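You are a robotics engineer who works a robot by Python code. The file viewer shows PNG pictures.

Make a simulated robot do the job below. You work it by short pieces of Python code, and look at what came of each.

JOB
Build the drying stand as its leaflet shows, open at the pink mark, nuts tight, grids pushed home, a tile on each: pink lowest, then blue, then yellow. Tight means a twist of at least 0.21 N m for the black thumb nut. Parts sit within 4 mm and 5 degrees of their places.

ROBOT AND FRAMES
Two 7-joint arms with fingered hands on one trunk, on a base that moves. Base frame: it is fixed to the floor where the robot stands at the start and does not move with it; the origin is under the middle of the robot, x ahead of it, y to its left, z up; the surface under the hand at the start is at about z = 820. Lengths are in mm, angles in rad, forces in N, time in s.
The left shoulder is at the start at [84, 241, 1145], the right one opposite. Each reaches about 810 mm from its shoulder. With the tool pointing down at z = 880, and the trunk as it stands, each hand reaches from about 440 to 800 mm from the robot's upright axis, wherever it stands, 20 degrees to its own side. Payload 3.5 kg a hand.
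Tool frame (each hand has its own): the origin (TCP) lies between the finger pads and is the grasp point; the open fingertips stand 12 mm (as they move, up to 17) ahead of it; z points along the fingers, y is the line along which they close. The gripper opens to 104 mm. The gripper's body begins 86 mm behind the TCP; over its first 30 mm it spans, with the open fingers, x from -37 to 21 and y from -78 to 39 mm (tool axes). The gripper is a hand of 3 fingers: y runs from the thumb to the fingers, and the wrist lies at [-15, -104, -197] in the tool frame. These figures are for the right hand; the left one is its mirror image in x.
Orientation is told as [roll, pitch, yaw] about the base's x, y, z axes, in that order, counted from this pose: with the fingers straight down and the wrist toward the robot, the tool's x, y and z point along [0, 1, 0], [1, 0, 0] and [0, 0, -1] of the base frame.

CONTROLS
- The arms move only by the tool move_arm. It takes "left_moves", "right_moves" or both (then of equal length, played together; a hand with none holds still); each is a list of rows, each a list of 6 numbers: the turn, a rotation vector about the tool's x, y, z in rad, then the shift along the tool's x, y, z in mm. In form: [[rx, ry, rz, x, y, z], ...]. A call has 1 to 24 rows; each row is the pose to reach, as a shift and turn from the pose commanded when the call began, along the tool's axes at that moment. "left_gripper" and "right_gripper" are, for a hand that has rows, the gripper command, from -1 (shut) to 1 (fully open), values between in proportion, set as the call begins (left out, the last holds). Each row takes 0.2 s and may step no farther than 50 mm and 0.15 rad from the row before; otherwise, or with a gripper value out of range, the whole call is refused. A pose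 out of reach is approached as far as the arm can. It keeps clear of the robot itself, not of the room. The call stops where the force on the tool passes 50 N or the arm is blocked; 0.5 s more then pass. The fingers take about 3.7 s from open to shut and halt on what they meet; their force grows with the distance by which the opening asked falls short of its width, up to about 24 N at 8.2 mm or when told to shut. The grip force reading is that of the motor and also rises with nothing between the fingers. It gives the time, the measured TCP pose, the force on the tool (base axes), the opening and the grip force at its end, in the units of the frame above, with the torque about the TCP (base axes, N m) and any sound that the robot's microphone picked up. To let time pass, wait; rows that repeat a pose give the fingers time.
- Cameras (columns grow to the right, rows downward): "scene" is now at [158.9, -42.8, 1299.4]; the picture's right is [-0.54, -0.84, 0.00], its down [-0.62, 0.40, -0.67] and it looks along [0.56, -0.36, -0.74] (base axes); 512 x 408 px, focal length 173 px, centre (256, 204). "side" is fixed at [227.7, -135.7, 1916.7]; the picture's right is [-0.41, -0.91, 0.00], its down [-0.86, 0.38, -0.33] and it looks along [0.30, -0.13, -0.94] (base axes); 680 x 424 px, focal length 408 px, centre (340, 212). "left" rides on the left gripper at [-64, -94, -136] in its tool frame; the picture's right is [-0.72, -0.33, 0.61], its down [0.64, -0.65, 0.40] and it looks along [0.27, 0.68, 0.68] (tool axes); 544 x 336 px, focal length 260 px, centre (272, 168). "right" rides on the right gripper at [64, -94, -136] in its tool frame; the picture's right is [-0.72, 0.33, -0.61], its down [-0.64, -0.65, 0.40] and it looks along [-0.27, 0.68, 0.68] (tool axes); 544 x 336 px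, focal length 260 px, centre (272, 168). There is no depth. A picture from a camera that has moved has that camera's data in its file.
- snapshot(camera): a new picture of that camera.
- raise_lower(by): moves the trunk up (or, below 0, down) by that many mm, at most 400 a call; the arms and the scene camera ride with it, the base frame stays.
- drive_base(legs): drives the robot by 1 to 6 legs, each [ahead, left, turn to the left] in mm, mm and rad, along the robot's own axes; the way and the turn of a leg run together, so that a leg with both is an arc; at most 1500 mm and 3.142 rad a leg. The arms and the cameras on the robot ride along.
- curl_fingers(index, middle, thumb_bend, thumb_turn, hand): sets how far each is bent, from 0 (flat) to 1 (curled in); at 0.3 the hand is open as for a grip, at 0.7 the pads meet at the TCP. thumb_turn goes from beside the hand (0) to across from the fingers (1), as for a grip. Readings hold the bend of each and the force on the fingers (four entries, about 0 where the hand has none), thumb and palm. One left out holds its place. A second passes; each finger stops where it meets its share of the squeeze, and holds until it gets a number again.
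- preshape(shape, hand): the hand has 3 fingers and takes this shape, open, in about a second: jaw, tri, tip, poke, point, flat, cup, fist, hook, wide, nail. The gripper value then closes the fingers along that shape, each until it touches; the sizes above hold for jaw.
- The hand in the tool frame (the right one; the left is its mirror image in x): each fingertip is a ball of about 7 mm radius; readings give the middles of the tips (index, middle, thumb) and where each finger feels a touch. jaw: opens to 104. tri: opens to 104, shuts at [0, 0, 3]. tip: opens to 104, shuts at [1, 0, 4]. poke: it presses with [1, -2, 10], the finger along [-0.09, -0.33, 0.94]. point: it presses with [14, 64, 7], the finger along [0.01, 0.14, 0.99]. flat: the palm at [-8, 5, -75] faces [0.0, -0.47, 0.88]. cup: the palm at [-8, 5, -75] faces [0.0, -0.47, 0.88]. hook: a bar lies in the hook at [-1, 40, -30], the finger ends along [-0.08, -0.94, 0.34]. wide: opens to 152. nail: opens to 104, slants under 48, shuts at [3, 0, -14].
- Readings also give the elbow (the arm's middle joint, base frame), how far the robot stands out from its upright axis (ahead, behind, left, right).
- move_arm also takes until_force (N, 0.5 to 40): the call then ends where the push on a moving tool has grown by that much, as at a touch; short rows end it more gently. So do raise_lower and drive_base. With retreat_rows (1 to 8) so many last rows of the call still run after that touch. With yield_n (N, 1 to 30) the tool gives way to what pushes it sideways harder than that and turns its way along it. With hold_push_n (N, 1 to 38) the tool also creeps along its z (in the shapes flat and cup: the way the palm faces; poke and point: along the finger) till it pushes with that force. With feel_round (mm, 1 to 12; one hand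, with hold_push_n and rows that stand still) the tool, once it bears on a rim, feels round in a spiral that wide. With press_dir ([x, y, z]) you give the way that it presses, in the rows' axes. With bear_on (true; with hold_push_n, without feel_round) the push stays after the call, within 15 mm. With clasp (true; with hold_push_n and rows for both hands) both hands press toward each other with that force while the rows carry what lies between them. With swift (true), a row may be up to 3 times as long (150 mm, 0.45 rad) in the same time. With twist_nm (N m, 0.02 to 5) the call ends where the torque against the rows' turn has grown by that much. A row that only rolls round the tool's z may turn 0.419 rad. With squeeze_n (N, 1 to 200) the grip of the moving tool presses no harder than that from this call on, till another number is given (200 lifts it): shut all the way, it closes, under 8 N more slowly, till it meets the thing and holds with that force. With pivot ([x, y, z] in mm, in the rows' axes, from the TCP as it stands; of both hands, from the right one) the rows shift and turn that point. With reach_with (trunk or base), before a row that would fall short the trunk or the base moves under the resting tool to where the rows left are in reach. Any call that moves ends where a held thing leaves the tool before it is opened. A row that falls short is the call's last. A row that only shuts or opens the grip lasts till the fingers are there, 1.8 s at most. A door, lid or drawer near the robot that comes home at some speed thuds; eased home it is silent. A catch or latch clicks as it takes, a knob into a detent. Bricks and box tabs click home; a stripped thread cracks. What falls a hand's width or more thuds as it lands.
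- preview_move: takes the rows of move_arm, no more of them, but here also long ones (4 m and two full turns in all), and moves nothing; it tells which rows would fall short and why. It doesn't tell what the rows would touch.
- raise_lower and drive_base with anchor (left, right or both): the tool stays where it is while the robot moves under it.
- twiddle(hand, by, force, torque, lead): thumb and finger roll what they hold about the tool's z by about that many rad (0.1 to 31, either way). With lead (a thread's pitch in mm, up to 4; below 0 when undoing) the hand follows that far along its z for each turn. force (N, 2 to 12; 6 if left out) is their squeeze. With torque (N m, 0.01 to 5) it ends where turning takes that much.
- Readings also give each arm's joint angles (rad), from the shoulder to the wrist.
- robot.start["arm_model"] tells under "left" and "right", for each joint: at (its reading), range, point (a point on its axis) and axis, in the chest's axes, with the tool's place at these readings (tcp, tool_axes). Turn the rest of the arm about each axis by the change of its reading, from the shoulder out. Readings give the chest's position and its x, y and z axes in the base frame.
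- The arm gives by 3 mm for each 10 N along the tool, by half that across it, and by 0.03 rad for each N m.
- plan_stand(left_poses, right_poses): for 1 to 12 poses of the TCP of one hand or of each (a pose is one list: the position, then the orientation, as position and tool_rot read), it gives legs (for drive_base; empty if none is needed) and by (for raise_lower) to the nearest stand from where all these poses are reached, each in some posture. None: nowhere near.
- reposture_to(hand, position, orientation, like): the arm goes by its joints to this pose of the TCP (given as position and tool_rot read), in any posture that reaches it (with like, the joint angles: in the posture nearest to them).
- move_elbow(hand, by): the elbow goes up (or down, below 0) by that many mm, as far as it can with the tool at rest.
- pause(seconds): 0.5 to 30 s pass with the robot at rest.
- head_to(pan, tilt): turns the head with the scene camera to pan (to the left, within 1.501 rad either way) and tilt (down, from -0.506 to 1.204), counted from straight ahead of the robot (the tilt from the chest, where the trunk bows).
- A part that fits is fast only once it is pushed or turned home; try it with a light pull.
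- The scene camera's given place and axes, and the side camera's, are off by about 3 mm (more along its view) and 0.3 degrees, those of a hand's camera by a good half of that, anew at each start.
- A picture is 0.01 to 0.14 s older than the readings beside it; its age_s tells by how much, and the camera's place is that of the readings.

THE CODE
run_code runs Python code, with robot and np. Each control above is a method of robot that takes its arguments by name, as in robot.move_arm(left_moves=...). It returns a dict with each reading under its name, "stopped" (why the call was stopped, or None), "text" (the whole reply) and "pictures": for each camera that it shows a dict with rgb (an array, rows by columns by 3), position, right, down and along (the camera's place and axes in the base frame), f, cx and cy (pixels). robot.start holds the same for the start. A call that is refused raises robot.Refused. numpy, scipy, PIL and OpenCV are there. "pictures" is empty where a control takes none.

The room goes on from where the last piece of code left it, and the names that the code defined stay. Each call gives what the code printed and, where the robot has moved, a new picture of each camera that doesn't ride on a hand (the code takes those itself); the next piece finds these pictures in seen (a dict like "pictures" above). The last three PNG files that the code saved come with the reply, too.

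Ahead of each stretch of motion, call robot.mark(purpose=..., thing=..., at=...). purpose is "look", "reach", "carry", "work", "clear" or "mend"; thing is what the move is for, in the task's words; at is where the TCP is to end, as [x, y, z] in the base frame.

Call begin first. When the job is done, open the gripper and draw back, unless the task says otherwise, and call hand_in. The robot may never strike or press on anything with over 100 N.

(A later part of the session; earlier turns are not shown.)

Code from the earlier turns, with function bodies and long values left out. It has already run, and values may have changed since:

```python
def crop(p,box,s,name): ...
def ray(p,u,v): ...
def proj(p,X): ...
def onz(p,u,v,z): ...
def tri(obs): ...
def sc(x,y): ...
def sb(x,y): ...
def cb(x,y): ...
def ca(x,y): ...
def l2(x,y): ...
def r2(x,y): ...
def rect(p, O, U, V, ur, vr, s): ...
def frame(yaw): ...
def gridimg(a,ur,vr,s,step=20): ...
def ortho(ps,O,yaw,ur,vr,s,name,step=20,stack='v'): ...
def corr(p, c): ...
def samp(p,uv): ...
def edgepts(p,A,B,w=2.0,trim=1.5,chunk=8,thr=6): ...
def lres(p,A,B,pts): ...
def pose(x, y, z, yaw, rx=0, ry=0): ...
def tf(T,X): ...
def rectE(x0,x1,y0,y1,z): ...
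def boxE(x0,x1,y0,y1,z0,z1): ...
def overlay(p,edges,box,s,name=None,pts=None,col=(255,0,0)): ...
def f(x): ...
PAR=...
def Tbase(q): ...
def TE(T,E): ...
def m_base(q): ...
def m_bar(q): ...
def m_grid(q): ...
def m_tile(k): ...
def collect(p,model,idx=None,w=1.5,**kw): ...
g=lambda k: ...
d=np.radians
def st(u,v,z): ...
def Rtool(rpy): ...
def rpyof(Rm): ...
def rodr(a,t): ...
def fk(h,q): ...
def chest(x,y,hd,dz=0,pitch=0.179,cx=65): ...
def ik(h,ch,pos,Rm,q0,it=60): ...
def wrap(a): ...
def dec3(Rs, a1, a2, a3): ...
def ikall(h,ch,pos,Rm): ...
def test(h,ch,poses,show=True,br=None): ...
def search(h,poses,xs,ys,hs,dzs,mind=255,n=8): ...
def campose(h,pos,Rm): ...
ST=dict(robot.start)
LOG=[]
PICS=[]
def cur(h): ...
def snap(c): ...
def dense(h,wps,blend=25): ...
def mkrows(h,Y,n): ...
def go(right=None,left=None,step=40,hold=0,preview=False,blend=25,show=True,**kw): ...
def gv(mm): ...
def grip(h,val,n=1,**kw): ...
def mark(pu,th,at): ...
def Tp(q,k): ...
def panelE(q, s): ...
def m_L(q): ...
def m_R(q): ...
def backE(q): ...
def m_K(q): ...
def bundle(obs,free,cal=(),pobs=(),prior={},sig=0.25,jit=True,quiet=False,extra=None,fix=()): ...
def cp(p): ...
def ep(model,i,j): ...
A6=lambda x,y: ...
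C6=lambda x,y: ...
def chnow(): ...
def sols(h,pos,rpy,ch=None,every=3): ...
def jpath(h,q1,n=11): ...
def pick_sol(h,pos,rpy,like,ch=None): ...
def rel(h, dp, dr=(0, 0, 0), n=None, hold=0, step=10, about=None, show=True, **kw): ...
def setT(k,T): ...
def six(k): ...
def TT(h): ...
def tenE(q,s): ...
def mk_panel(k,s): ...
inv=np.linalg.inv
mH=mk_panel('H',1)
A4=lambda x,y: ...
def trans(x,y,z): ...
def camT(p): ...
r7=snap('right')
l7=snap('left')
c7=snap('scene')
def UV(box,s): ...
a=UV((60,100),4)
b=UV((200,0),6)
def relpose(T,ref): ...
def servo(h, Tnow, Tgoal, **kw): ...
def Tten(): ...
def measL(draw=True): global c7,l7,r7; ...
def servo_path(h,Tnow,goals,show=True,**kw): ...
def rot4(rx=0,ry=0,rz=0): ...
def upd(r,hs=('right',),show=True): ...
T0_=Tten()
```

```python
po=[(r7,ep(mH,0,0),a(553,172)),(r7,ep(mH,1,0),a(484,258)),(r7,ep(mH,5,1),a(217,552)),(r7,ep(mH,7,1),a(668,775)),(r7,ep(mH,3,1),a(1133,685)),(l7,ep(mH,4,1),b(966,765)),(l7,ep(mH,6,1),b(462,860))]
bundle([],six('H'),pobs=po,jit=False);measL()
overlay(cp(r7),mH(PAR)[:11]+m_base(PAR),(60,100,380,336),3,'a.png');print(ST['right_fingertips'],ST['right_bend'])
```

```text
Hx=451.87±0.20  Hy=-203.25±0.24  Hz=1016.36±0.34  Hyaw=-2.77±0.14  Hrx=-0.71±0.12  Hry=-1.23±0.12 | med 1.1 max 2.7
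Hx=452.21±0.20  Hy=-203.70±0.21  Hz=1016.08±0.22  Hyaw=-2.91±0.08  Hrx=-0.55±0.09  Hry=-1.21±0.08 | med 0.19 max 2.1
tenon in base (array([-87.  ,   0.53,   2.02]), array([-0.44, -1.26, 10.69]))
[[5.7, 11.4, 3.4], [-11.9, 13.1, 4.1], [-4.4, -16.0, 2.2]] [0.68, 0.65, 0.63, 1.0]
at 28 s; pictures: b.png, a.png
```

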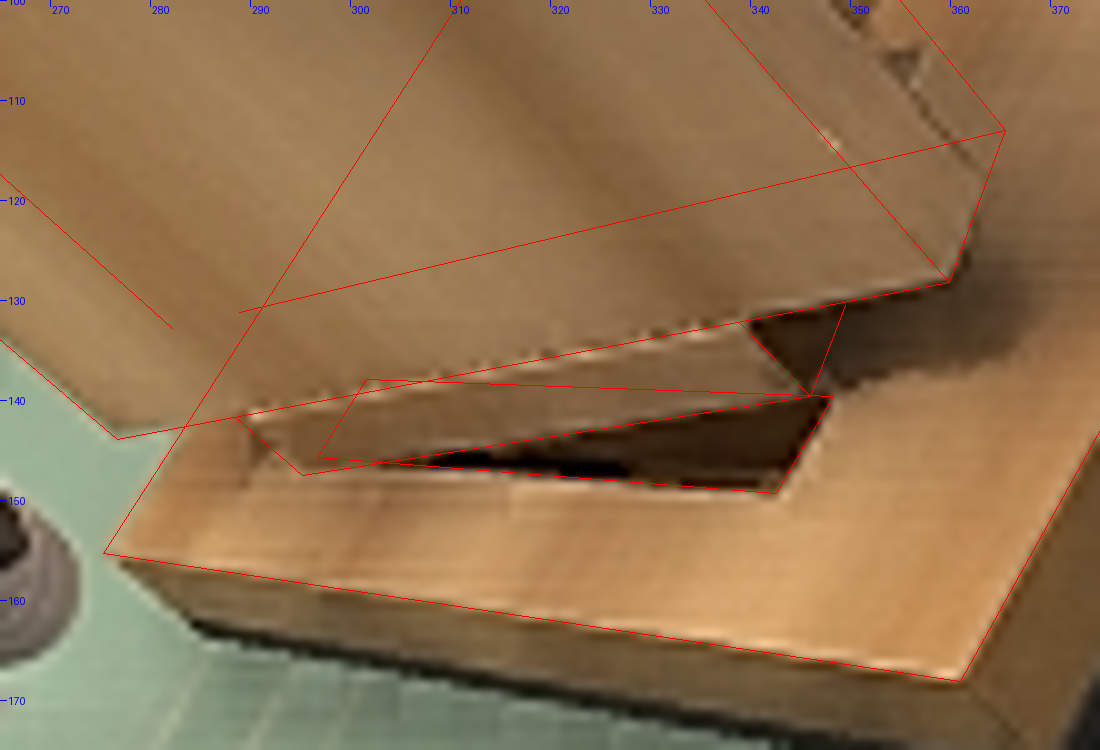

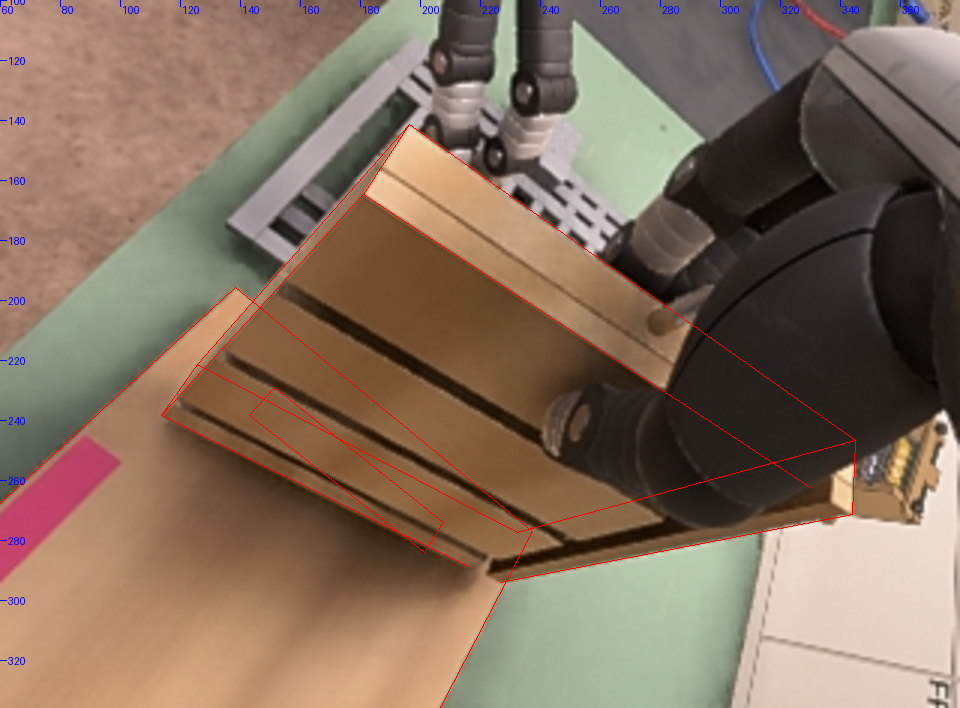

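```python
def track(k,model,idx,p,yaws=(0,),ws=(3,2,1.5)):
    # try several start yaws on one picture, keep best
    T0=Tp(PAR,k);best=None
    for y in yaws:
        setT(k,T0@rot4(rz=y))
        for w in ws: bundle([collect(p,model,idx,w=w)],six(k),jit=False,quiet=True,prior={kk:(PAR[kk],3) for kk in six(k)})
        o=collect(p,model,idx,w=1.5,thr=15);E=model(PAR);sc_=sum((np.abs(lres(cp(p),*E[i],e))<0.5).sum() for i,e in o[2])
        if best is None or sc_>best[0]: best=(sc_,Tp(PAR,k))
    setT(k,best[1]);return best[0]
mark('mend','left side panel',[451,-205,982])
goal=Tbase(PAR)@trans(-90,0,2)
servo('right',Tten(),goal,n=4);setT('H',goal@trans(0,0,PAR['ph']+13))
print(track('H',mH,[0,1,2,5,7,13,14,15,16],snap('right'),yaws=(-12,-9,-6,-3,0,3,6)))
measL()
```

```text
t 29.6 stopped: None {'right_touch': [[4.0, 6.9, 4.4], [-11.8, 7.8, 3.9], [-1.9, -11.5, 2.9]]}
right [449.7, -205.7, 998.0] [ 0.   -1.43 69.73] F [-0.3, -0.2, -3.0] T [-0.03, 0.03, 0.0] gap 11.3 grip 24.4 ff [12.3, 9.1, 0.1, 0.1, 21.5, 0.1] q [ 1.88 -0.05 -1.55  1.57  1.4  -0.97  0.5 ]
117
Hx=449.89±0.19  Hy=-204.63±0.21  Hz=1015.74±0.22  Hyaw=-14.93±0.07  Hrx=0.81±0.09  Hry=0.17±0.08 | med 0.19 max 2.2
tenon in base (array([-89.91,   1.91,   1.65]), array([ 0.81,  0.16, -1.33]))
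at 30 s; pictures: scene, side, b.png
```

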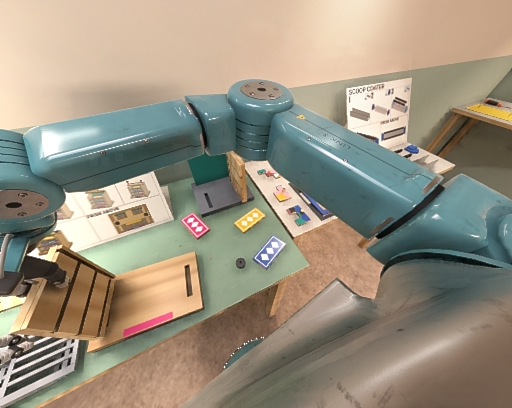

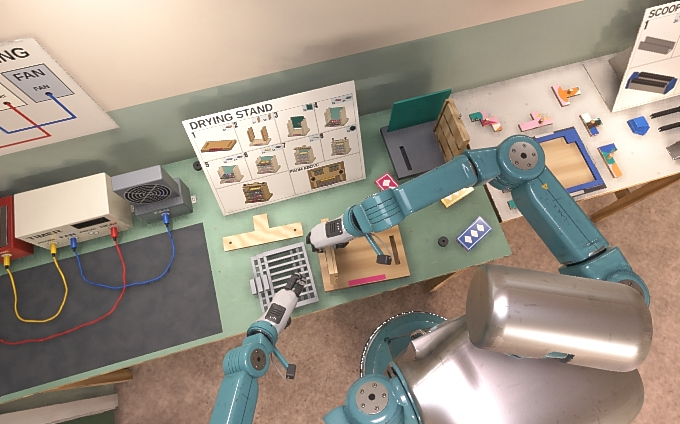

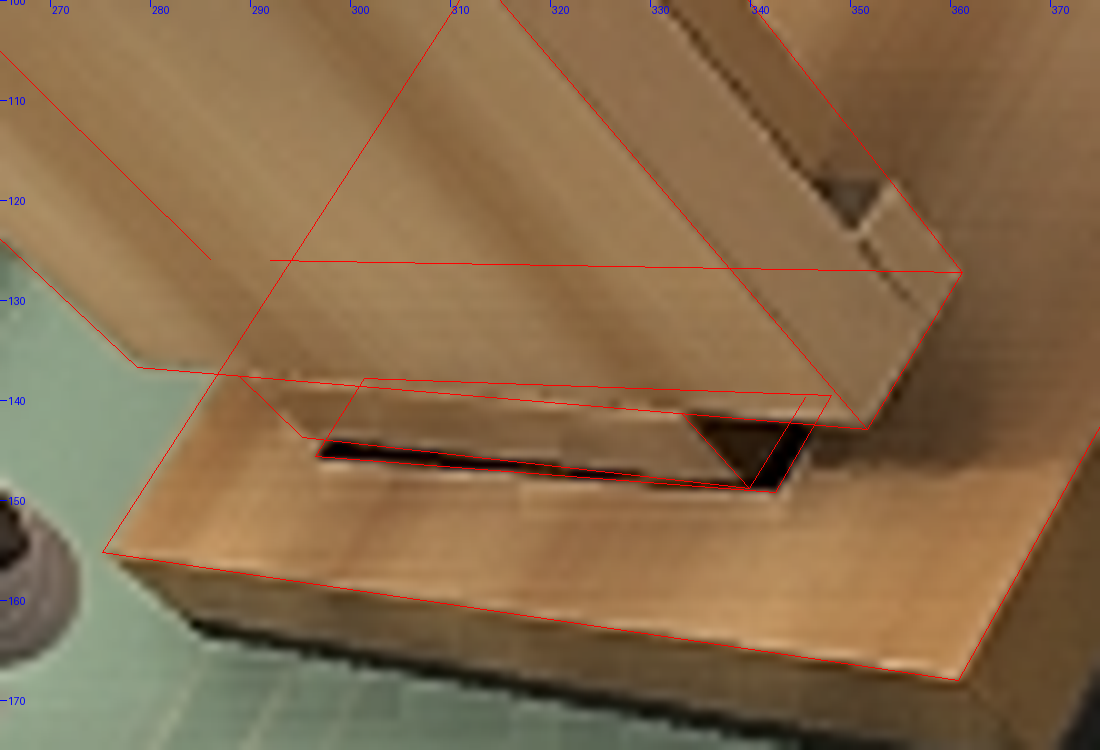

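```python
z0=ST['right_position'][2]-1.65
servo_path('right',Tten(),[Tbase(PAR)@trans(-90.1,-0.3,z)@rot4(rz=0.4) for z in(2,1,-1.5,-4,-7,-10,-12,-14)],until_force=5)
z=ST['right_position'][2]-z0;setT('H',Tbase(PAR)@trans(-90,0,z+PAR['ph']+13));measL()
```

```text
t 31.0 stopped: stopped in row 5 (right hand): the force on the tool changed by as much as was asked; the commanded pose now lies on the row's line, as far along as the tool got {'right_touch': [[4.8, 8.6, 4.3], [-11.4, 7.7, 4.2], [-0.3, -11.3, 2.1]]}
right [449.8, -205.6, 997.7] [ 0.86 -1.03 71.51] F [-0.4, 1.2, -2.2] T [-0.03, 0.01, -0.03] gap 11.8 grip 24.0 ff [13.5, 8.7, 0.0, 0.0, 22.4, 0.1] q [ 1.86 -0.06 -1.54  1.54  1.44 -0.98  0.43]
Hx=453.88±0.26  Hy=-202.64±0.24  Hz=1013.92±0.24  Hyaw=-15.59±0.10  Hrx=-1.24±0.14  Hry=-0.54±0.10 | med 0.48 max 2.8
tenon in base (array([-90.83,  -0.93,  -0.14]), array([-1.25, -0.52, -1.98]))
at 31 s; pictures: scene, side, b.png
```

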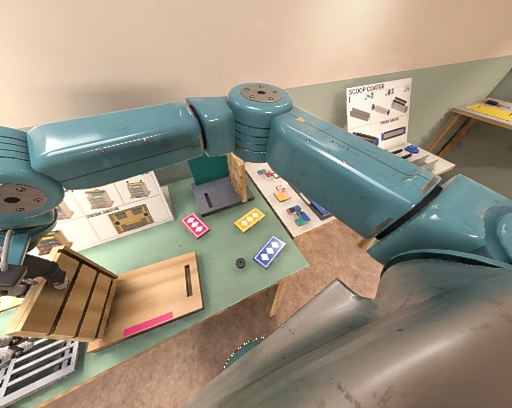

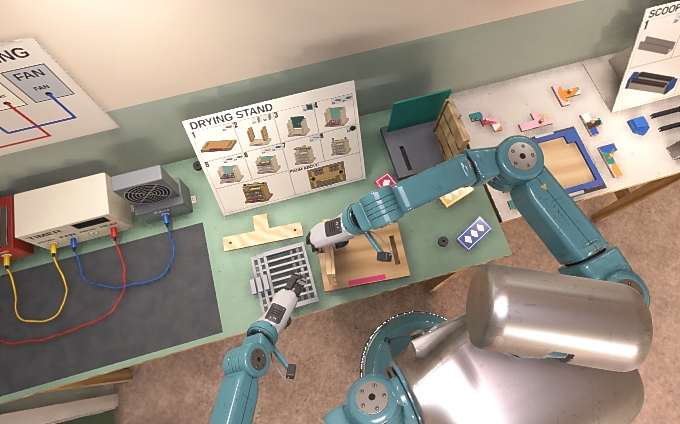

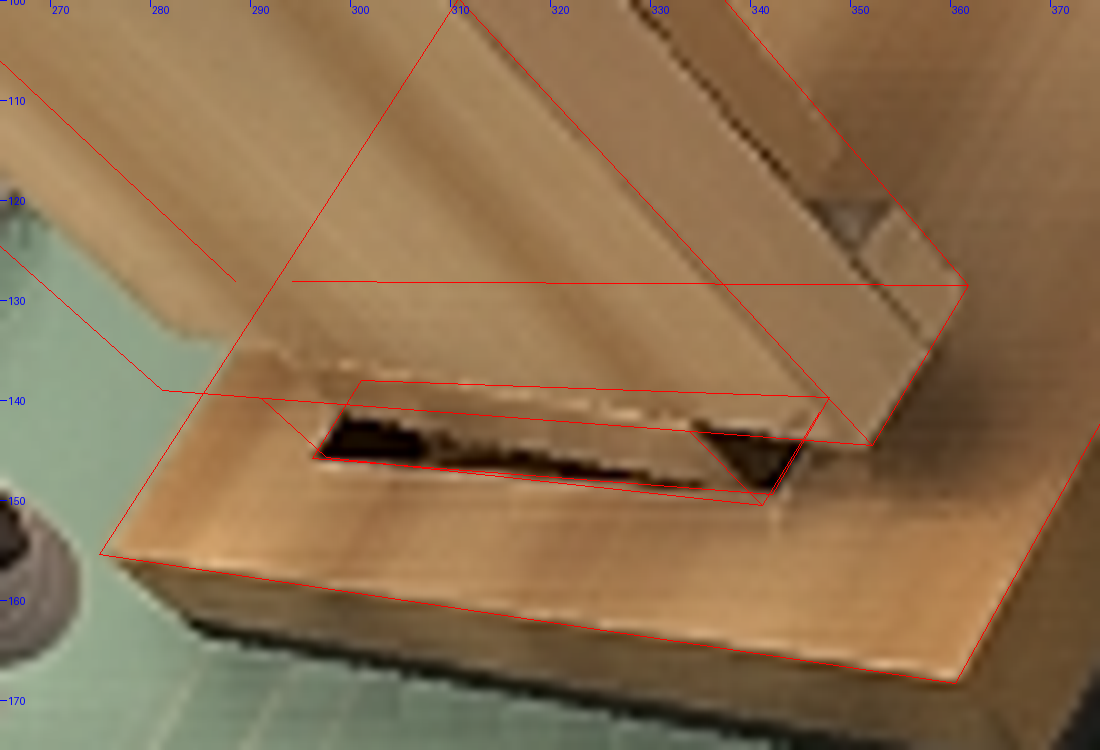

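```python
setT('H',Tbase(PAR)@trans(-89,0,1+PAR['ph']+13))
print(track('H',mH,[0,1,2,5,7,13,14,15,16],snap('right'),yaws=(-9,-7,-5,-3,0)))
measL();print(ST['right_fingertips'],ST['right_bend'])
for l in LOG[4:]: print(l['time'],l['right_fingertips'],l['right_bend'],l['right_finger forces'])
```

```text
114
Hx=449.58±0.19  Hy=-203.54±0.21  Hz=1015.54±0.22  Hyaw=-19.01±0.07  Hrx=0.30±0.09  Hry=-0.78±0.08 | med 0.18 max 1.9
tenon in base (array([-88.02,  -0.42,   1.45]), array([ 0.26, -0.79, -5.4 ]))
[[4.7, 12.2, 3.4], [-10.6, 11.9, 4.4], [0.2, -16.0, 3.0]] [0.67, 0.66, 0.63, 1.0]
14.6 [[8.6, 10.8, 4.8], [-10.6, 13.3, 4.3], [1.8, -15.2, 3.2]] [0.67, 0.66, 0.63, 1.0] [14.0, 8.3, 0.0, 0.0, 21.9, 0.0]
16.5 [[5.1, 12.0, 4.6], [-10.2, 12.6, 4.1], [0.2, -16.6, 3.3]] [0.67, 0.66, 0.63, 1.0] [13.7, 7.6, 0.1, 0.1, 21.3, 0.0]
17.5 [[5.1, 12.0, 4.6], [-10.2, 12.6, 4.1], [0.2, -16.6, 3.3]] [0.67, 0.66, 0.63, 1.0] [13.7, 7.5, 0.0, 0.0, 21.3, 0.0]
20.7 [[5.1, 12.0, 4.6], [-10.8, 12.7, 3.2], [0.9, -15.4, 2.7]] [0.67, 0.67, 0.63, 1.0] [14.1, 7.8, 0.0, 0.1, 21.7, 0.0]
21.9 [[5.1, 12.0, 4.6], [-11.5, 10.7, 3.9], [0.9, -15.4, 2.7]] [0.67, 0.67, 0.63, 1.0] [13.9, 7.9, 0.0, 0.0, 21.8, 0.0]
24.4 [[5.1, 12.0, 4.6], [-11.7, 11.7, 3.7], [0.6, -15.7, 3.6]] [0.67, 0.67, 0.63, 1.0] [14.1, 8.5, 0.0, 0.0, 22.8, 0.1]
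25.9 [[5.1, 12.0, 4.6], [-12.0, 11.1, 3.6], [0.6, -15.7, 3.6]] [0.67, 0.67, 0.63, 1.0] [14.7, 9.2, 0.0, 0.0, 25.6, 0.0]
27.2 [[5.1, 12.0, 4.6], [-11.4, 12.0, 4.4], [0.6, -15.7, 3.6]] [0.67, 0.67, 0.63, 1.0] [14.4, 8.2, 0.0, 0.0, 22.6, 0.0]
28.3 [[5.7, 11.4, 3.4], [-11.9, 13.1, 4.1], [-4.4, -16.0, 2.2]] [0.68, 0.65, 0.63, 1.0] [11.7, 10.8, 0.0, 0.1, 22.4, 0.0]
29.6 [[5.1, 10.8, 3.6], [-11.2, 13.3, 3.6], [-2.9, -15.4, 2.5]] [0.67, 0.66, 0.63, 1.0] [12.3, 9.1, 0.1, 0.1, 21.5, 0.1]
31.0 [[4.7, 12.2, 3.4], [-10.6, 11.9, 4.4], [0.2, -16.0, 3.0]] [0.67, 0.66, 0.63, 1.0] [13.5, 8.7, 0.0, 0.0, 22.4, 0.1]
at 31 s; pictures: b.png
```

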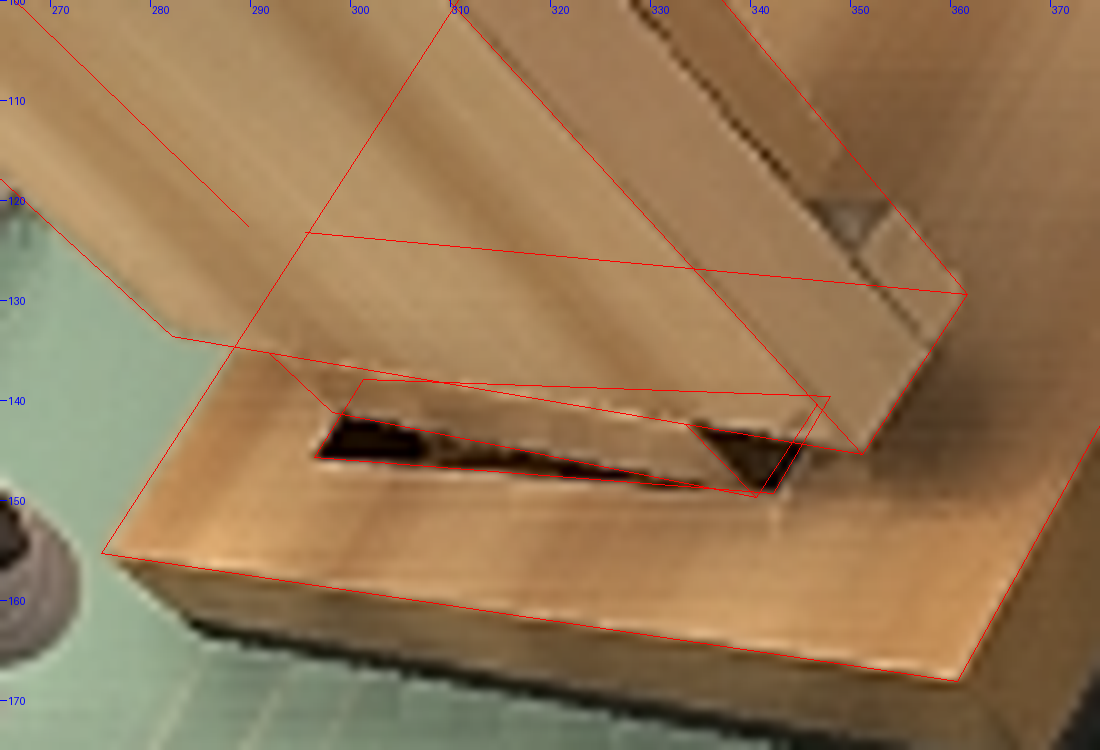

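```python
def align_ten(u,z=1.6,meas=None,idx=[0,1,2,5,7,13,14,15,16],n=3):
    goal=Tbase(PAR)@trans(u,-0.3,z)
    servo('right',Tten(),goal,n=n);setT('H',goal@trans(0,0,PAR['ph']+13))
    print('score',track('H',mH,idx,snap('right'),yaws=(-6,-3,0,3,6)))
    meas()
align_ten(-90.1,meas=measL)
p_,r_=relpose(Tten(),Tbase(PAR))
if abs(r_[2])<1.5 and abs(p_[0]+90)<1.5:
    z0=ST['right_position'][2]-p_[2]
    servo_path('right',Tten(),[Tbase(PAR)@trans(-90.1,-0.3,z)@rot4(rz=0.3) for z in(1.2,-1,-4,-7,-10,-12,-14)],until_force=5)
    z=ST['right_position'][2]-z0;setT('H',Tbase(PAR)@trans(-90,0,z+PAR['ph']+13));print(track('H',mH,[0,1,2,5,7,13,14,15,16],snap('right'),yaws=(-6,-3,0,3,6)));measL()
```

```text
t 32.1 stopped: None {'right_touch': [[5.1, 8.3, 4.0], [-10.8, 8.4, 3.4], [-0.5, -10.9, 2.5]]}
right [451.0, -204.7, 997.1] [ 0.86 -2.01 76.95] F [0.2, 0.3, -0.3] T [0.03, -0.02, -0.02] gap 11.8 grip 23.5 ff [13.7, 8.4, 0.0, 0.1, 22.2, 0.1] q [ 1.83 -0.05 -1.52  1.52  1.49 -0.96  0.27]
score 124
Hx=450.90±0.19  Hy=-203.64±0.21  Hz=1015.41±0.21  Hyaw=-14.49±0.07  Hrx=0.03±0.09  Hry=0.62±0.08 | med 0.2 max 1.8
tenon in base (array([-92.52,   0.34,   1.31]), array([ 0.04,  0.62, -0.89]))
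at 32 s; pictures: scene, side, b.png
```

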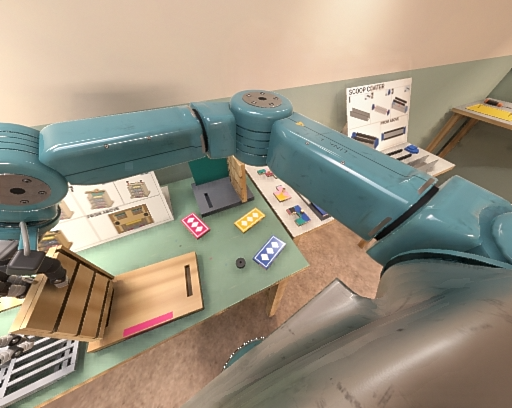

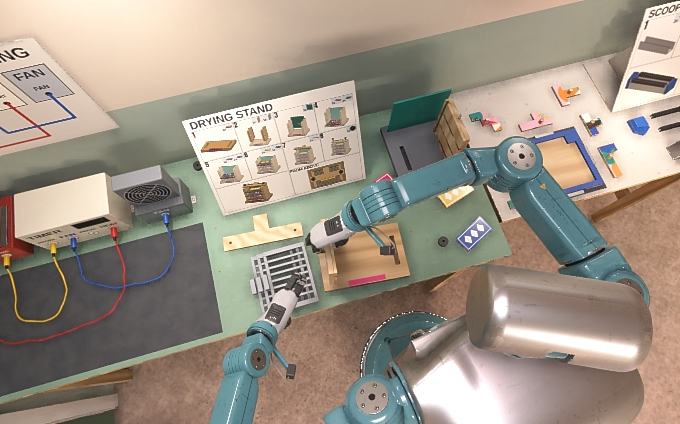

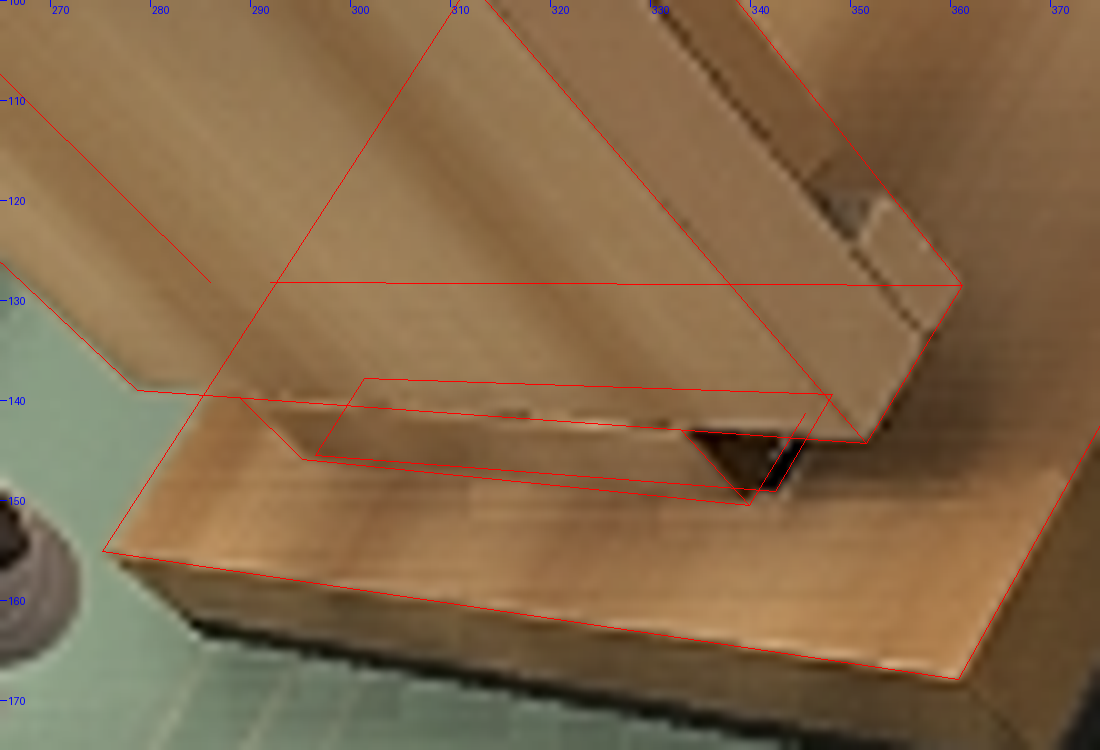

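```python
z0=ST['right_position'][2]-1.3
T_=Tten()
servo_path('right',T_,[Tbase(PAR)@trans(-90.1,-0.3,z)@rot4(ry=0.4,rz=0.3) for z in(2.2,1.6,0.5,-1.5,-4,-7,-10,-12,-14)],until_force=4)
z=ST['right_position'][2]-z0;setT('H',Tbase(PAR)@trans(-90,0,z+PAR['ph']+13));print(track('H',mH,[0,1,2,5,7,13,14,15,16],snap('right'),yaws=(-6,-3,0,3,6)));measL()
```

```text
t 34.3 stopped: None {'right_touch': [[5.3, 8.5, 4.6], [-10.3, 7.1, 4.8], [-0.1, -10.6, 3.3]]}
right [449.3, -207.4, 982.8] [ 0.86 -2.12 77.75] F [1.2, -0.3, 0.5] T [-0.01, -0.03, 0.03] gap 11.8 grip 24.0 ff [14.0, 8.5, 0.0, 0.1, 22.1, 0.0] q [ 1.8  -0.04 -1.53  1.53  1.48 -0.94  0.26]
123
Hx=449.25±0.20  Hy=-205.87±0.21  Hz=1002.06±0.22  Hyaw=-13.85±0.08  Hrx=0.25±0.11  Hry=0.79±0.08 | med 0.2 max 2.9
tenon in base (array([-90.49,  -0.1 , -12.03]), array([ 0.25,  0.79, -0.24]))
at 34 s; pictures: scene, side, b.png
```

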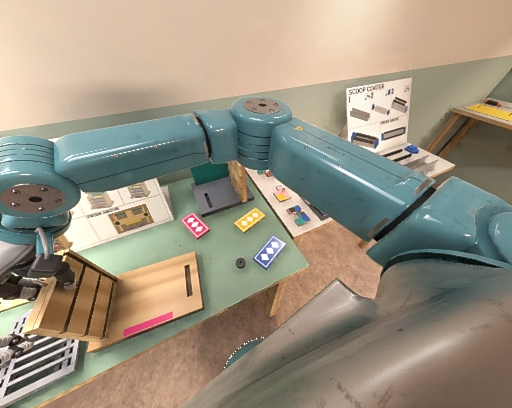

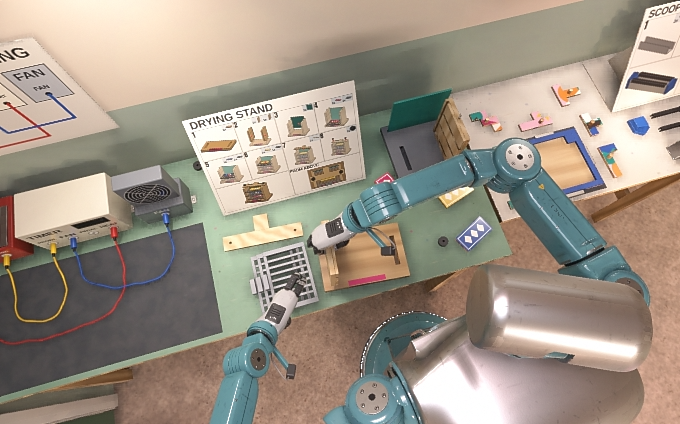

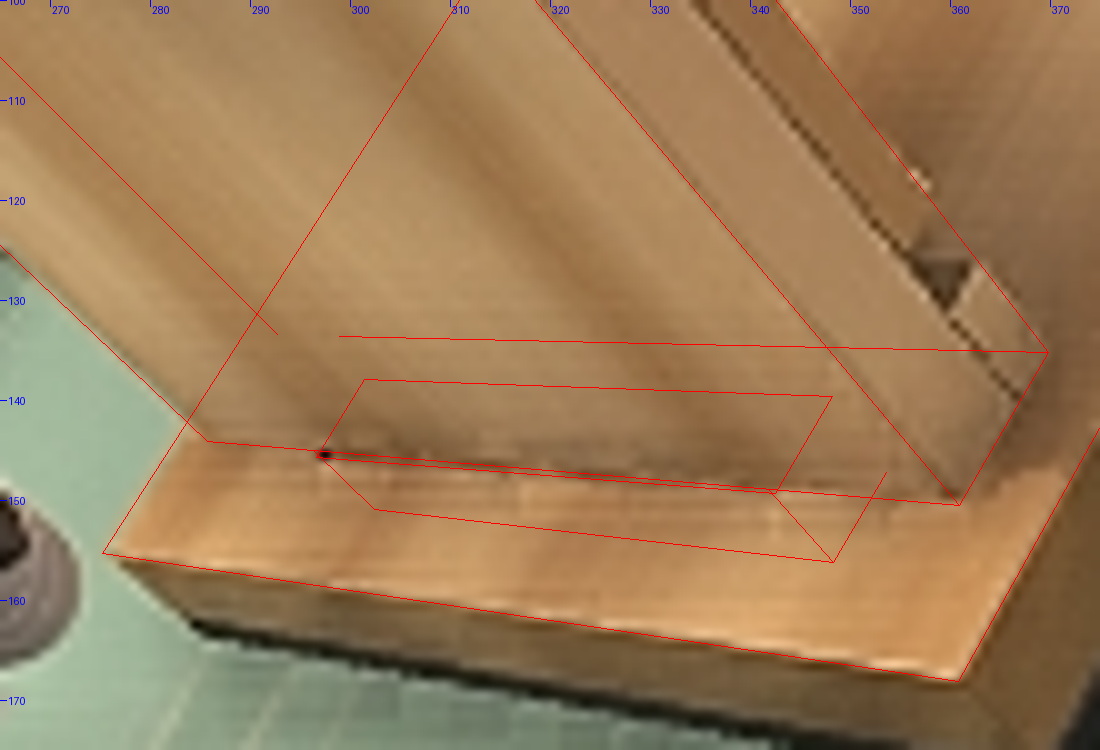

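```python
mark('work','left side panel',[450,-206,981])
Ub,Vb=frame(d(PAR['byaw']))
rel('right',-1.4*Ub+0.6*Vb+[0,0,-14],n=7,until_force=26)
measL(False)
```

```text
t 36.0 stopped: None {'right_touch': [[4.5, 8.0, 2.7], [-10.8, 7.6, 3.3], [-0.1, -11.0, 2.6]]}
right [450.8, -205.5, 981.0] [ 0.8  -2.58 77.75] F [1.5, -2.5, 24.3] T [-0.14, -0.01, 0.01] gap 12.8 grip 24.3 ff [16.6, 10.2, 0.0, 0.0, 28.3, 0.0] q [ 1.79 -0.04 -1.53  1.52  1.46 -0.93  0.26]
Hx=449.65±0.20  Hy=-203.42±0.21  Hz=1001.81±0.22  Hyaw=-13.89±0.08  Hrx=0.23±0.11  Hry=-0.10±0.08 | med 0.19 max 2.0
tenon in base (array([-90.27,  -0.37, -12.3 ]), array([ 0.23, -0.1 , -0.28]))
at 36 s; pictures: scene, side
```

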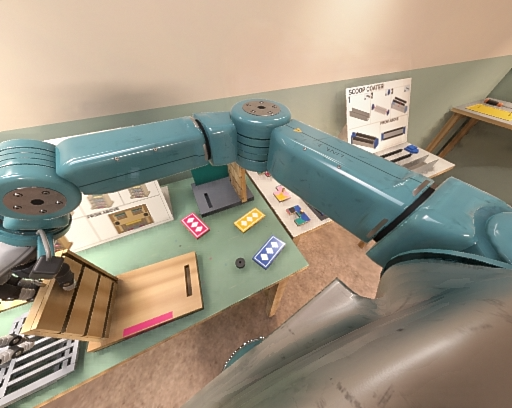

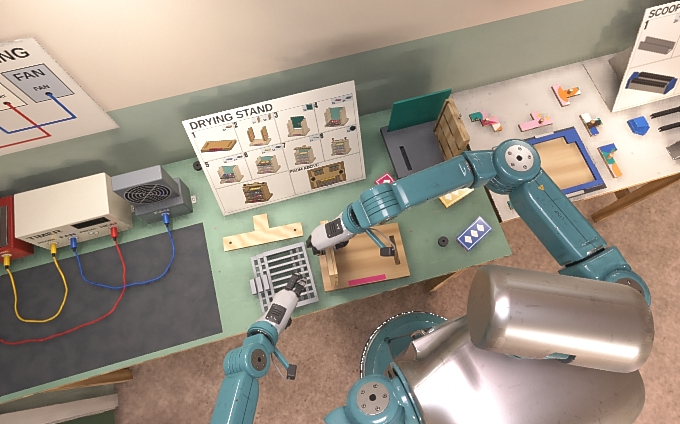

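```python
p0,Rc=cur('right')
upd(robot.move_arm(right_moves=[[0,0,0]+[float(x) for x in Rc.T@[0,0,z]] for z in(6,11,14,15.5,16.3,16.3)]))
measL(False)
```

```text
t 37.3 stopped: None {'right_touch': [[5.2, 8.1, 2.9], [-11.4, 6.5, 3.1], [0.3, -11.1, 2.7]]}
right [450.2, -205.9, 982.8] [ 0.8  -2.06 77.81] F [0.1, -0.3, -2.4] T [0.04, 0.0, 0.0] gap 12.3 grip 23.8 ff [14.8, 7.6, 0.1, 0.1, 22.4, 0.0] q [ 1.8  -0.04 -1.52  1.52  1.48 -0.95  0.25]
Hx=449.52±0.20  Hy=-203.88±0.21  Hz=1003.02±0.22  Hyaw=-13.76±0.08  Hrx=0.23±0.10  Hry=-0.06±0.08 | med 0.21 max 2.7
tenon in base (array([-89.92,  -0.39, -11.09]), array([ 0.23, -0.06, -0.15]))
at 37 s; pictures: scene, side
```

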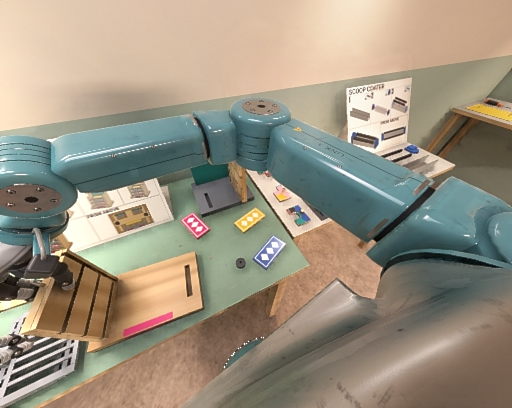

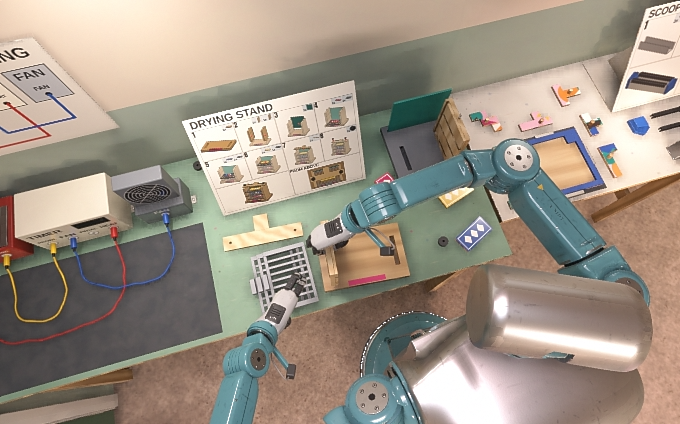

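```python
rel('right',[0,0,-3],n=1)
mark('clear','left side panel',[450,-206,1050])
grip('right',gv(46))
measL(False);setT('SL',Tp(PAR,'H'))
T=Tp(PAR,'R');G=tf(T,[-3.35-1.3,1.5,-30]);rp=[0,0,d(PAR['Ryaw']+90+1)]
p0,Rc=cur('right')
RW=[(p0+[0,0,75],None),([570,-480,1062],rp),(G+[0,0,88],rp),(G,rp)]
go(right=RW,preview=True,blend=20)
```

```text
t 37.8 stopped: None {'right_touch': [[5.3, 8.1, 2.9], [-11.1, 7.4, 2.4], [0.0, -12.1, 3.4]]}
right [450.9, -206.1, 980.6] [ 0.86 -1.95 77.81] F [0.3, -0.3, -0.3] T [0.01, -0.01, -0.01] gap 12.3 grip 23.8 ff [15.0, 7.6, 0.1, 0.0, 22.6, 0.0] q [ 1.79 -0.04 -1.52  1.52  1.47 -0.95  0.25]
t 39.3 stopped: None {'left_mean force': [-0.11, -0.1, -0.13], 'right_mean force': [0.02, -0.09, 0.41]}
right [451.1, -205.5, 982.2] [ 0.86 -2.01 77.98] F [0.8, 0.4, -0.8] T [0.02, 0.0, 0.03] gap 44.3 grip 0.1 ff [0.0, 0.1, 0.1, 0.1, 0.0, 0.0] q [ 1.79 -0.04 -1.52  1.52  1.47 -0.95  0.25]
Hx=449.67±0.20  Hy=-204.16±0.21  Hz=1001.87±0.22  Hyaw=-13.79±0.08  Hrx=0.21±0.11  Hry=0.03±0.08 | med 0.2 max 2.7
tenon in base (array([-89.94,  -0.22, -12.23]), array([ 0.21,  0.03, -0.18]))
18 every row is in reach
right fingertips at the last pose, as now bent (base frame): [[626.0, -618.0, 965.0], [642.0, -620.0, 965.0], [624.0, -679.0, 966.0]]
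at 39 s; pictures: scene, side
```

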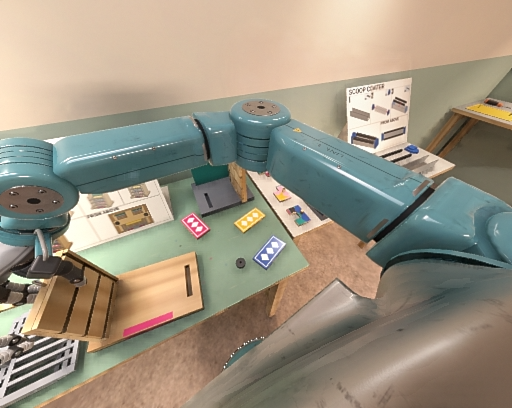

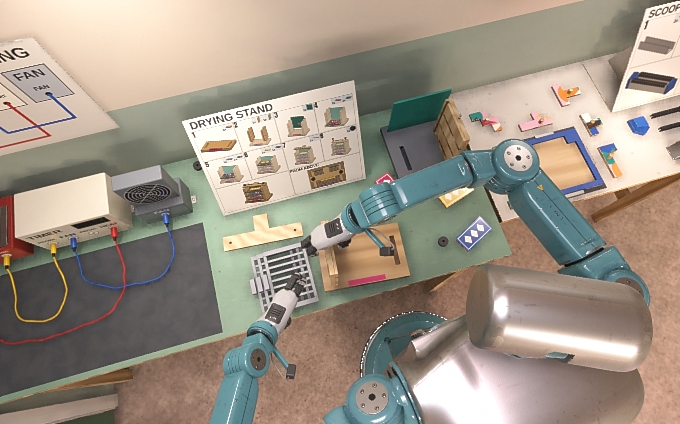

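```python
mark('reach','right side panel',G)
go(right=RW,blend=20,step=32)
r8=snap('right')
setT('H',Tp(PAR,'R'));mH=mk_panel('H',-1)
for w in(3,2,1.5): bundle([collect(r8,mH,[0,1,2,4,6,8],w=w)],six('H'),jit=False,quiet=w>1.5)
def toolT(p):
    # tool pose implied by the picture's camera data
    return camT(p)@inv(CT[p['cam']])
CT={}
for c in('left','right'):
    Ms=[inv(p[c+'T'])@camT(p) for p in PICS if p['cam']==c];M=np.mean(Ms,0);u,_,vt=np.linalg.svd(M[:3,:3]);M[:3,:3]=u@vt;CT[c]=M;print(c,M[:3,3])
print(inv(toolT(r8))@Tp(PAR,'H'))
overlay(cp(r8),mH(PAR)[:11],(60,80,400,336),3,'a.png')
```

```text
t 44.2 stopped: None {}
right [627.4, -647.3, 969.5] [-0.11  0.06 82.96] F [0.9, 0.3, 0.1] T [0.0, -0.03, -0.02] gap 46.4 grip 0.1 ff [0.0, 0.1, 0.0, 0.1, 0.0, 0.1] q [ 1.65  0.71 -1.3   1.07  1.98 -1.43 -1.12]
Hx=625.43±0.08  Hy=-650.06±0.31  Hz=999.49±0.31  Hyaw=-8.31±0.18  Hrx=0.10±0.09  Hry=-0.01±0.11 | med 0.4 max 1.2
left [ -63.23  -93.46 -135.62]
right [  64.14  -94.61 -135.9 ]
[[  0.02  -1.     0.     2.33]
 [ -1.    -0.02  -0.    -3.77]
 [  0.    -0.    -1.   -29.06]
 [  0.     0.     0.     1.  ]]
at 44 s; pictures: scene, side, a.png
```

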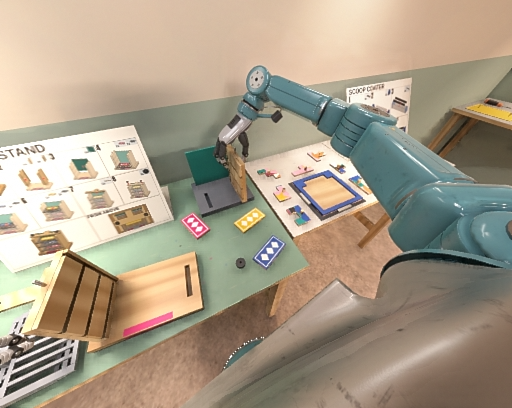

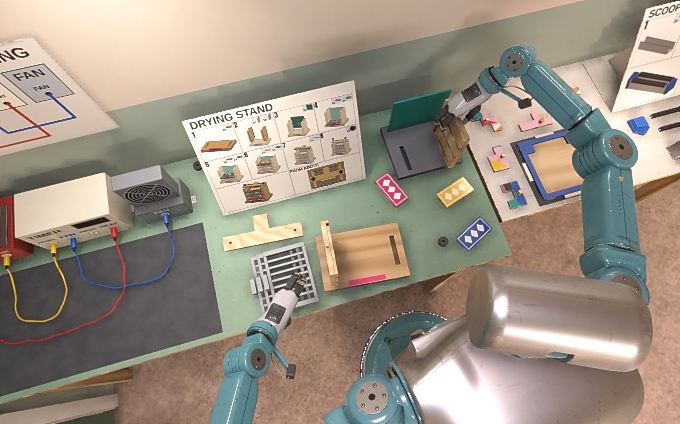

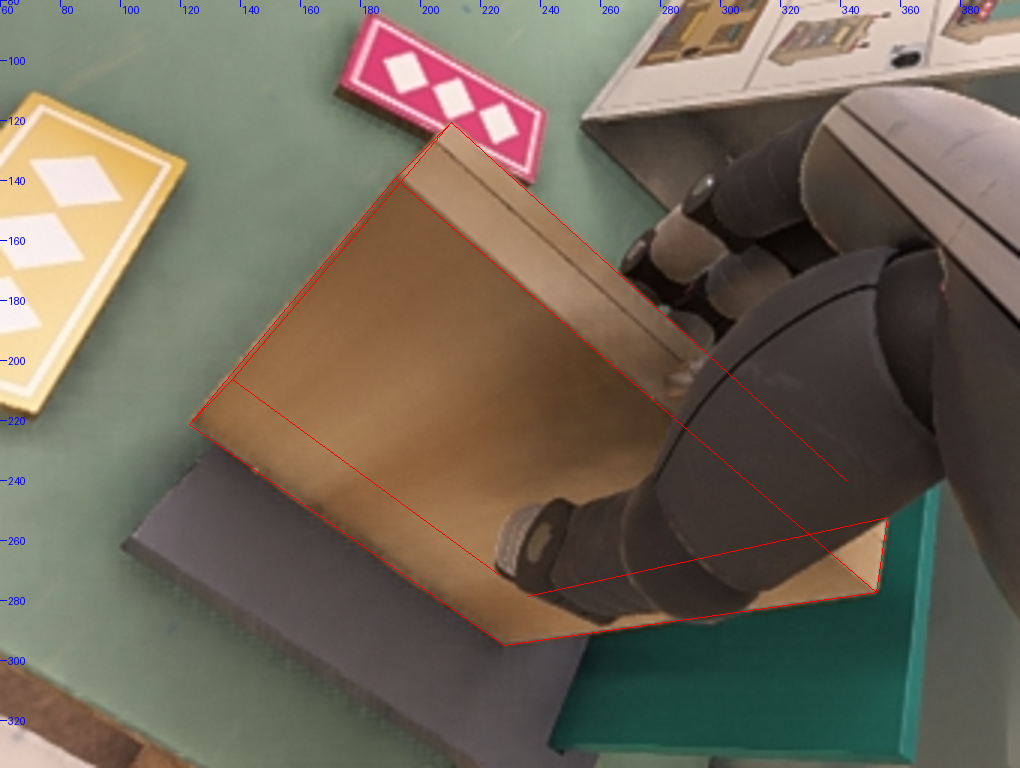

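```python
grip('right',-1,squeeze_n=17)
mark('carry','right side panel',tf(Tbase(PAR),[86.6,1,132]))
INH=inv(toolT(r8))@Tp(PAR,'H')
rel('right',[0,0,42],step=6,until_force=12)
r9=snap('right');setT('H',toolT(r9)@INH);IR=[0,1,2,4,6,8]
print(track('H',mH,IR,r9,yaws=(-6,-3,0,3,6)))
print(inv(toolT(r9))@Tp(PAR,'H'))
overlay(cp(r9),mH(PAR)[:11],(60,80,400,336),3,'a.png')
```

```text
t 46.3 stopped: None {'left_mean force': [-0.15, 0.14, -0.01], 'right_mean force': [0.04, -0.07, 0.13], 'right_touch': [[7.4, 9.5, 4.1], [-10.6, 10.2, 4.5], [-0.1, -8.6, 3.2]]}
right [627.7, -647.4, 969.8] [-0.11  0.06 82.96] F [0.7, -0.1, 0.3] T [0.04, 0.0, 0.0] gap 12.3 grip 17.4 ff [9.5, 6.9, 0.0, 0.0, 16.5, 0.0] q [ 1.65  0.71 -1.29  1.07  1.98 -1.43 -1.12]
t 48.4 stopped: None {'right_touch': [[6.7, 10.0, 3.9], [-11.1, 10.7, 4.4], [0.3, -9.1, 3.5]]}
right [629.2, -649.0, 1010.3] [-0.11  0.06 82.96] F [-0.4, 0.0, -3.3] T [0.0, 0.0, 0.0] gap 12.3 grip 17.0 ff [9.4, 6.9, 0.0, 0.0, 16.3, 0.0] q [ 1.72  0.7  -1.26  1.04  1.98 -1.51 -1.08]
58
[[  0.03  -1.    -0.     2.64]
 [ -1.    -0.03   0.01  -2.46]
 [ -0.01   0.    -1.   -28.63]
 [  0.     0.     0.     1.  ]]
at 48 s; pictures: scene, side, a.png
```

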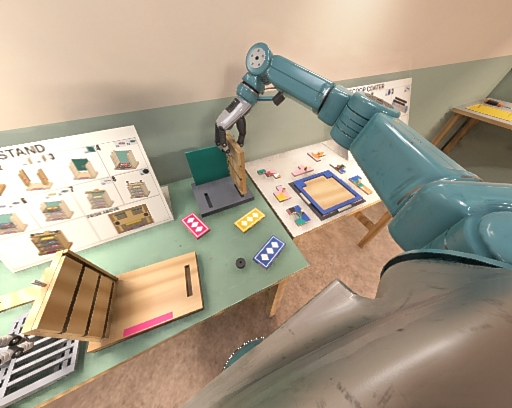

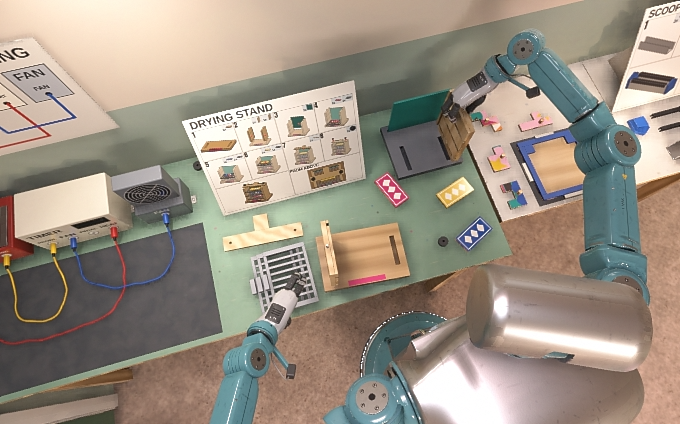

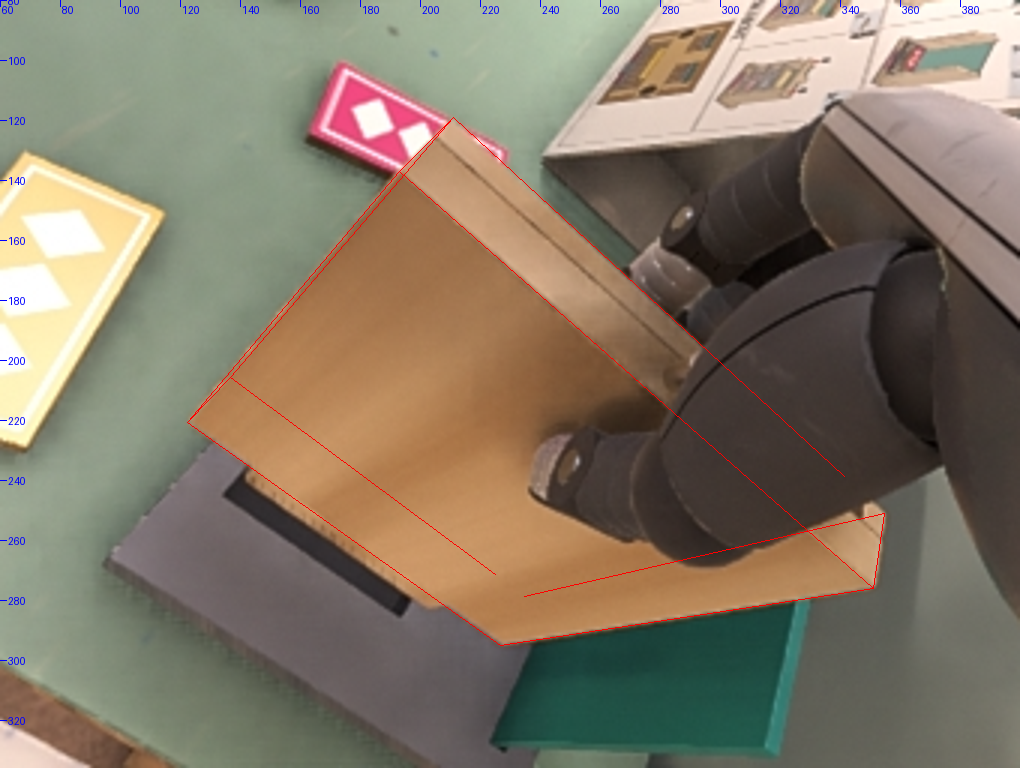

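```python
INH=inv(toolT(r9))@Tp(PAR,'H')
Tg=Tbase(PAR)@trans(90,0,160+13+5.5)@inv(INH)
RW=[([540,-560,1015],None),(Tg[:3,3]+[8,-15,18],Tg[:3,:3]),(Tg[:3,3],None)]
go(right=RW,preview=True)
go(right=RW,step=33)
mSL=mk_panel('SL',1)
def measR(draw=True):
    global r7,l7,c7,obR
    r7=snap('right');l7=snap('left');c7=snap('scene');s7=snap('side')
    for w in(3,2,1.5):
        obR=[collect(r7,mH,IR,w=w),collect(l7,mH,[5,7,9,17,18],w=min(w,2)),collect(c7,mH,[4,5,10],w=min(w,2)),collect(l7,m_base,[0,3],w=w),collect(r7,m_base,[0,1,2,9],w=w),collect(r7,mSL,[5,7,13,14,15,16],w=min(w,2)),collect(c7,m_base,[0,1],w=min(w,2)),collect(c7,mSL,[1,5,7],w=min(w,2)),collect(l7,mSL,[4,5,6],w=min(w,2))]
        bundle(obR,six('H'),quiet=w>1.5)
    print('tenon in base',relpose(Tten(),Tbase(PAR)))
    if draw:
        overlay(cp(l7),mH(PAR)[:11]+mH(PAR)[22:]+m_base(PAR),(320,0,480,80),7,'b.png')
        overlay(cp(r7),mH(PAR)[:11]+mH(PAR)[19:22]+m_base(PAR),(40,100,380,336),3.5,'a.png')
r9=snap('right');setT('H',toolT(r9)@INH);print(track('H',mH,IR,r9,yaws=(-6,-3,0,3,6)));print(inv(toolT(r9))@Tp(PAR,'H'))
measR()
```

```text
11 every row is in reach
right fingertips at the last pose, as now bent (base frame): [[407.0, -360.0, 988.0], [425.0, -364.0, 988.0], [408.0, -389.0, 989.0]]
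t 51.4 stopped: None {'right_touch': [[6.8, 9.9, 4.4], [-9.7, 8.8, 3.4], [0.7, -8.9, 2.7]]}
right [410.3, -374.7, 993.3] [ 0.23 -0.23 77.86] F [0.0, -0.9, -2.0] T [-0.01, 0.01, 0.01] gap 12.4 grip 17.0 ff [9.0, 7.4, 0.0, 0.0, 16.4, 0.1] q [ 1.77  0.5  -1.44  2.13  1.48 -1.05  0.31]
68
[[  0.03  -1.     0.     3.12]
 [ -1.    -0.03   0.    -2.74]
 [  0.    -0.    -1.   -28.65]
 [  0.     0.     0.     1.  ]]
Hx=407.10±0.21  Hy=-378.09±0.22  Hz=1022.69±0.24  Hyaw=-13.61±0.10  Hrx=-0.09±0.09  Hry=0.27±0.09 | med 0.22 max 2.1
tenon in base (array([88.4 , -1.59,  8.59]), array([-0.09,  0.27,  0.  ]))
at 51 s; pictures: scene, side, b.png, a.png
```

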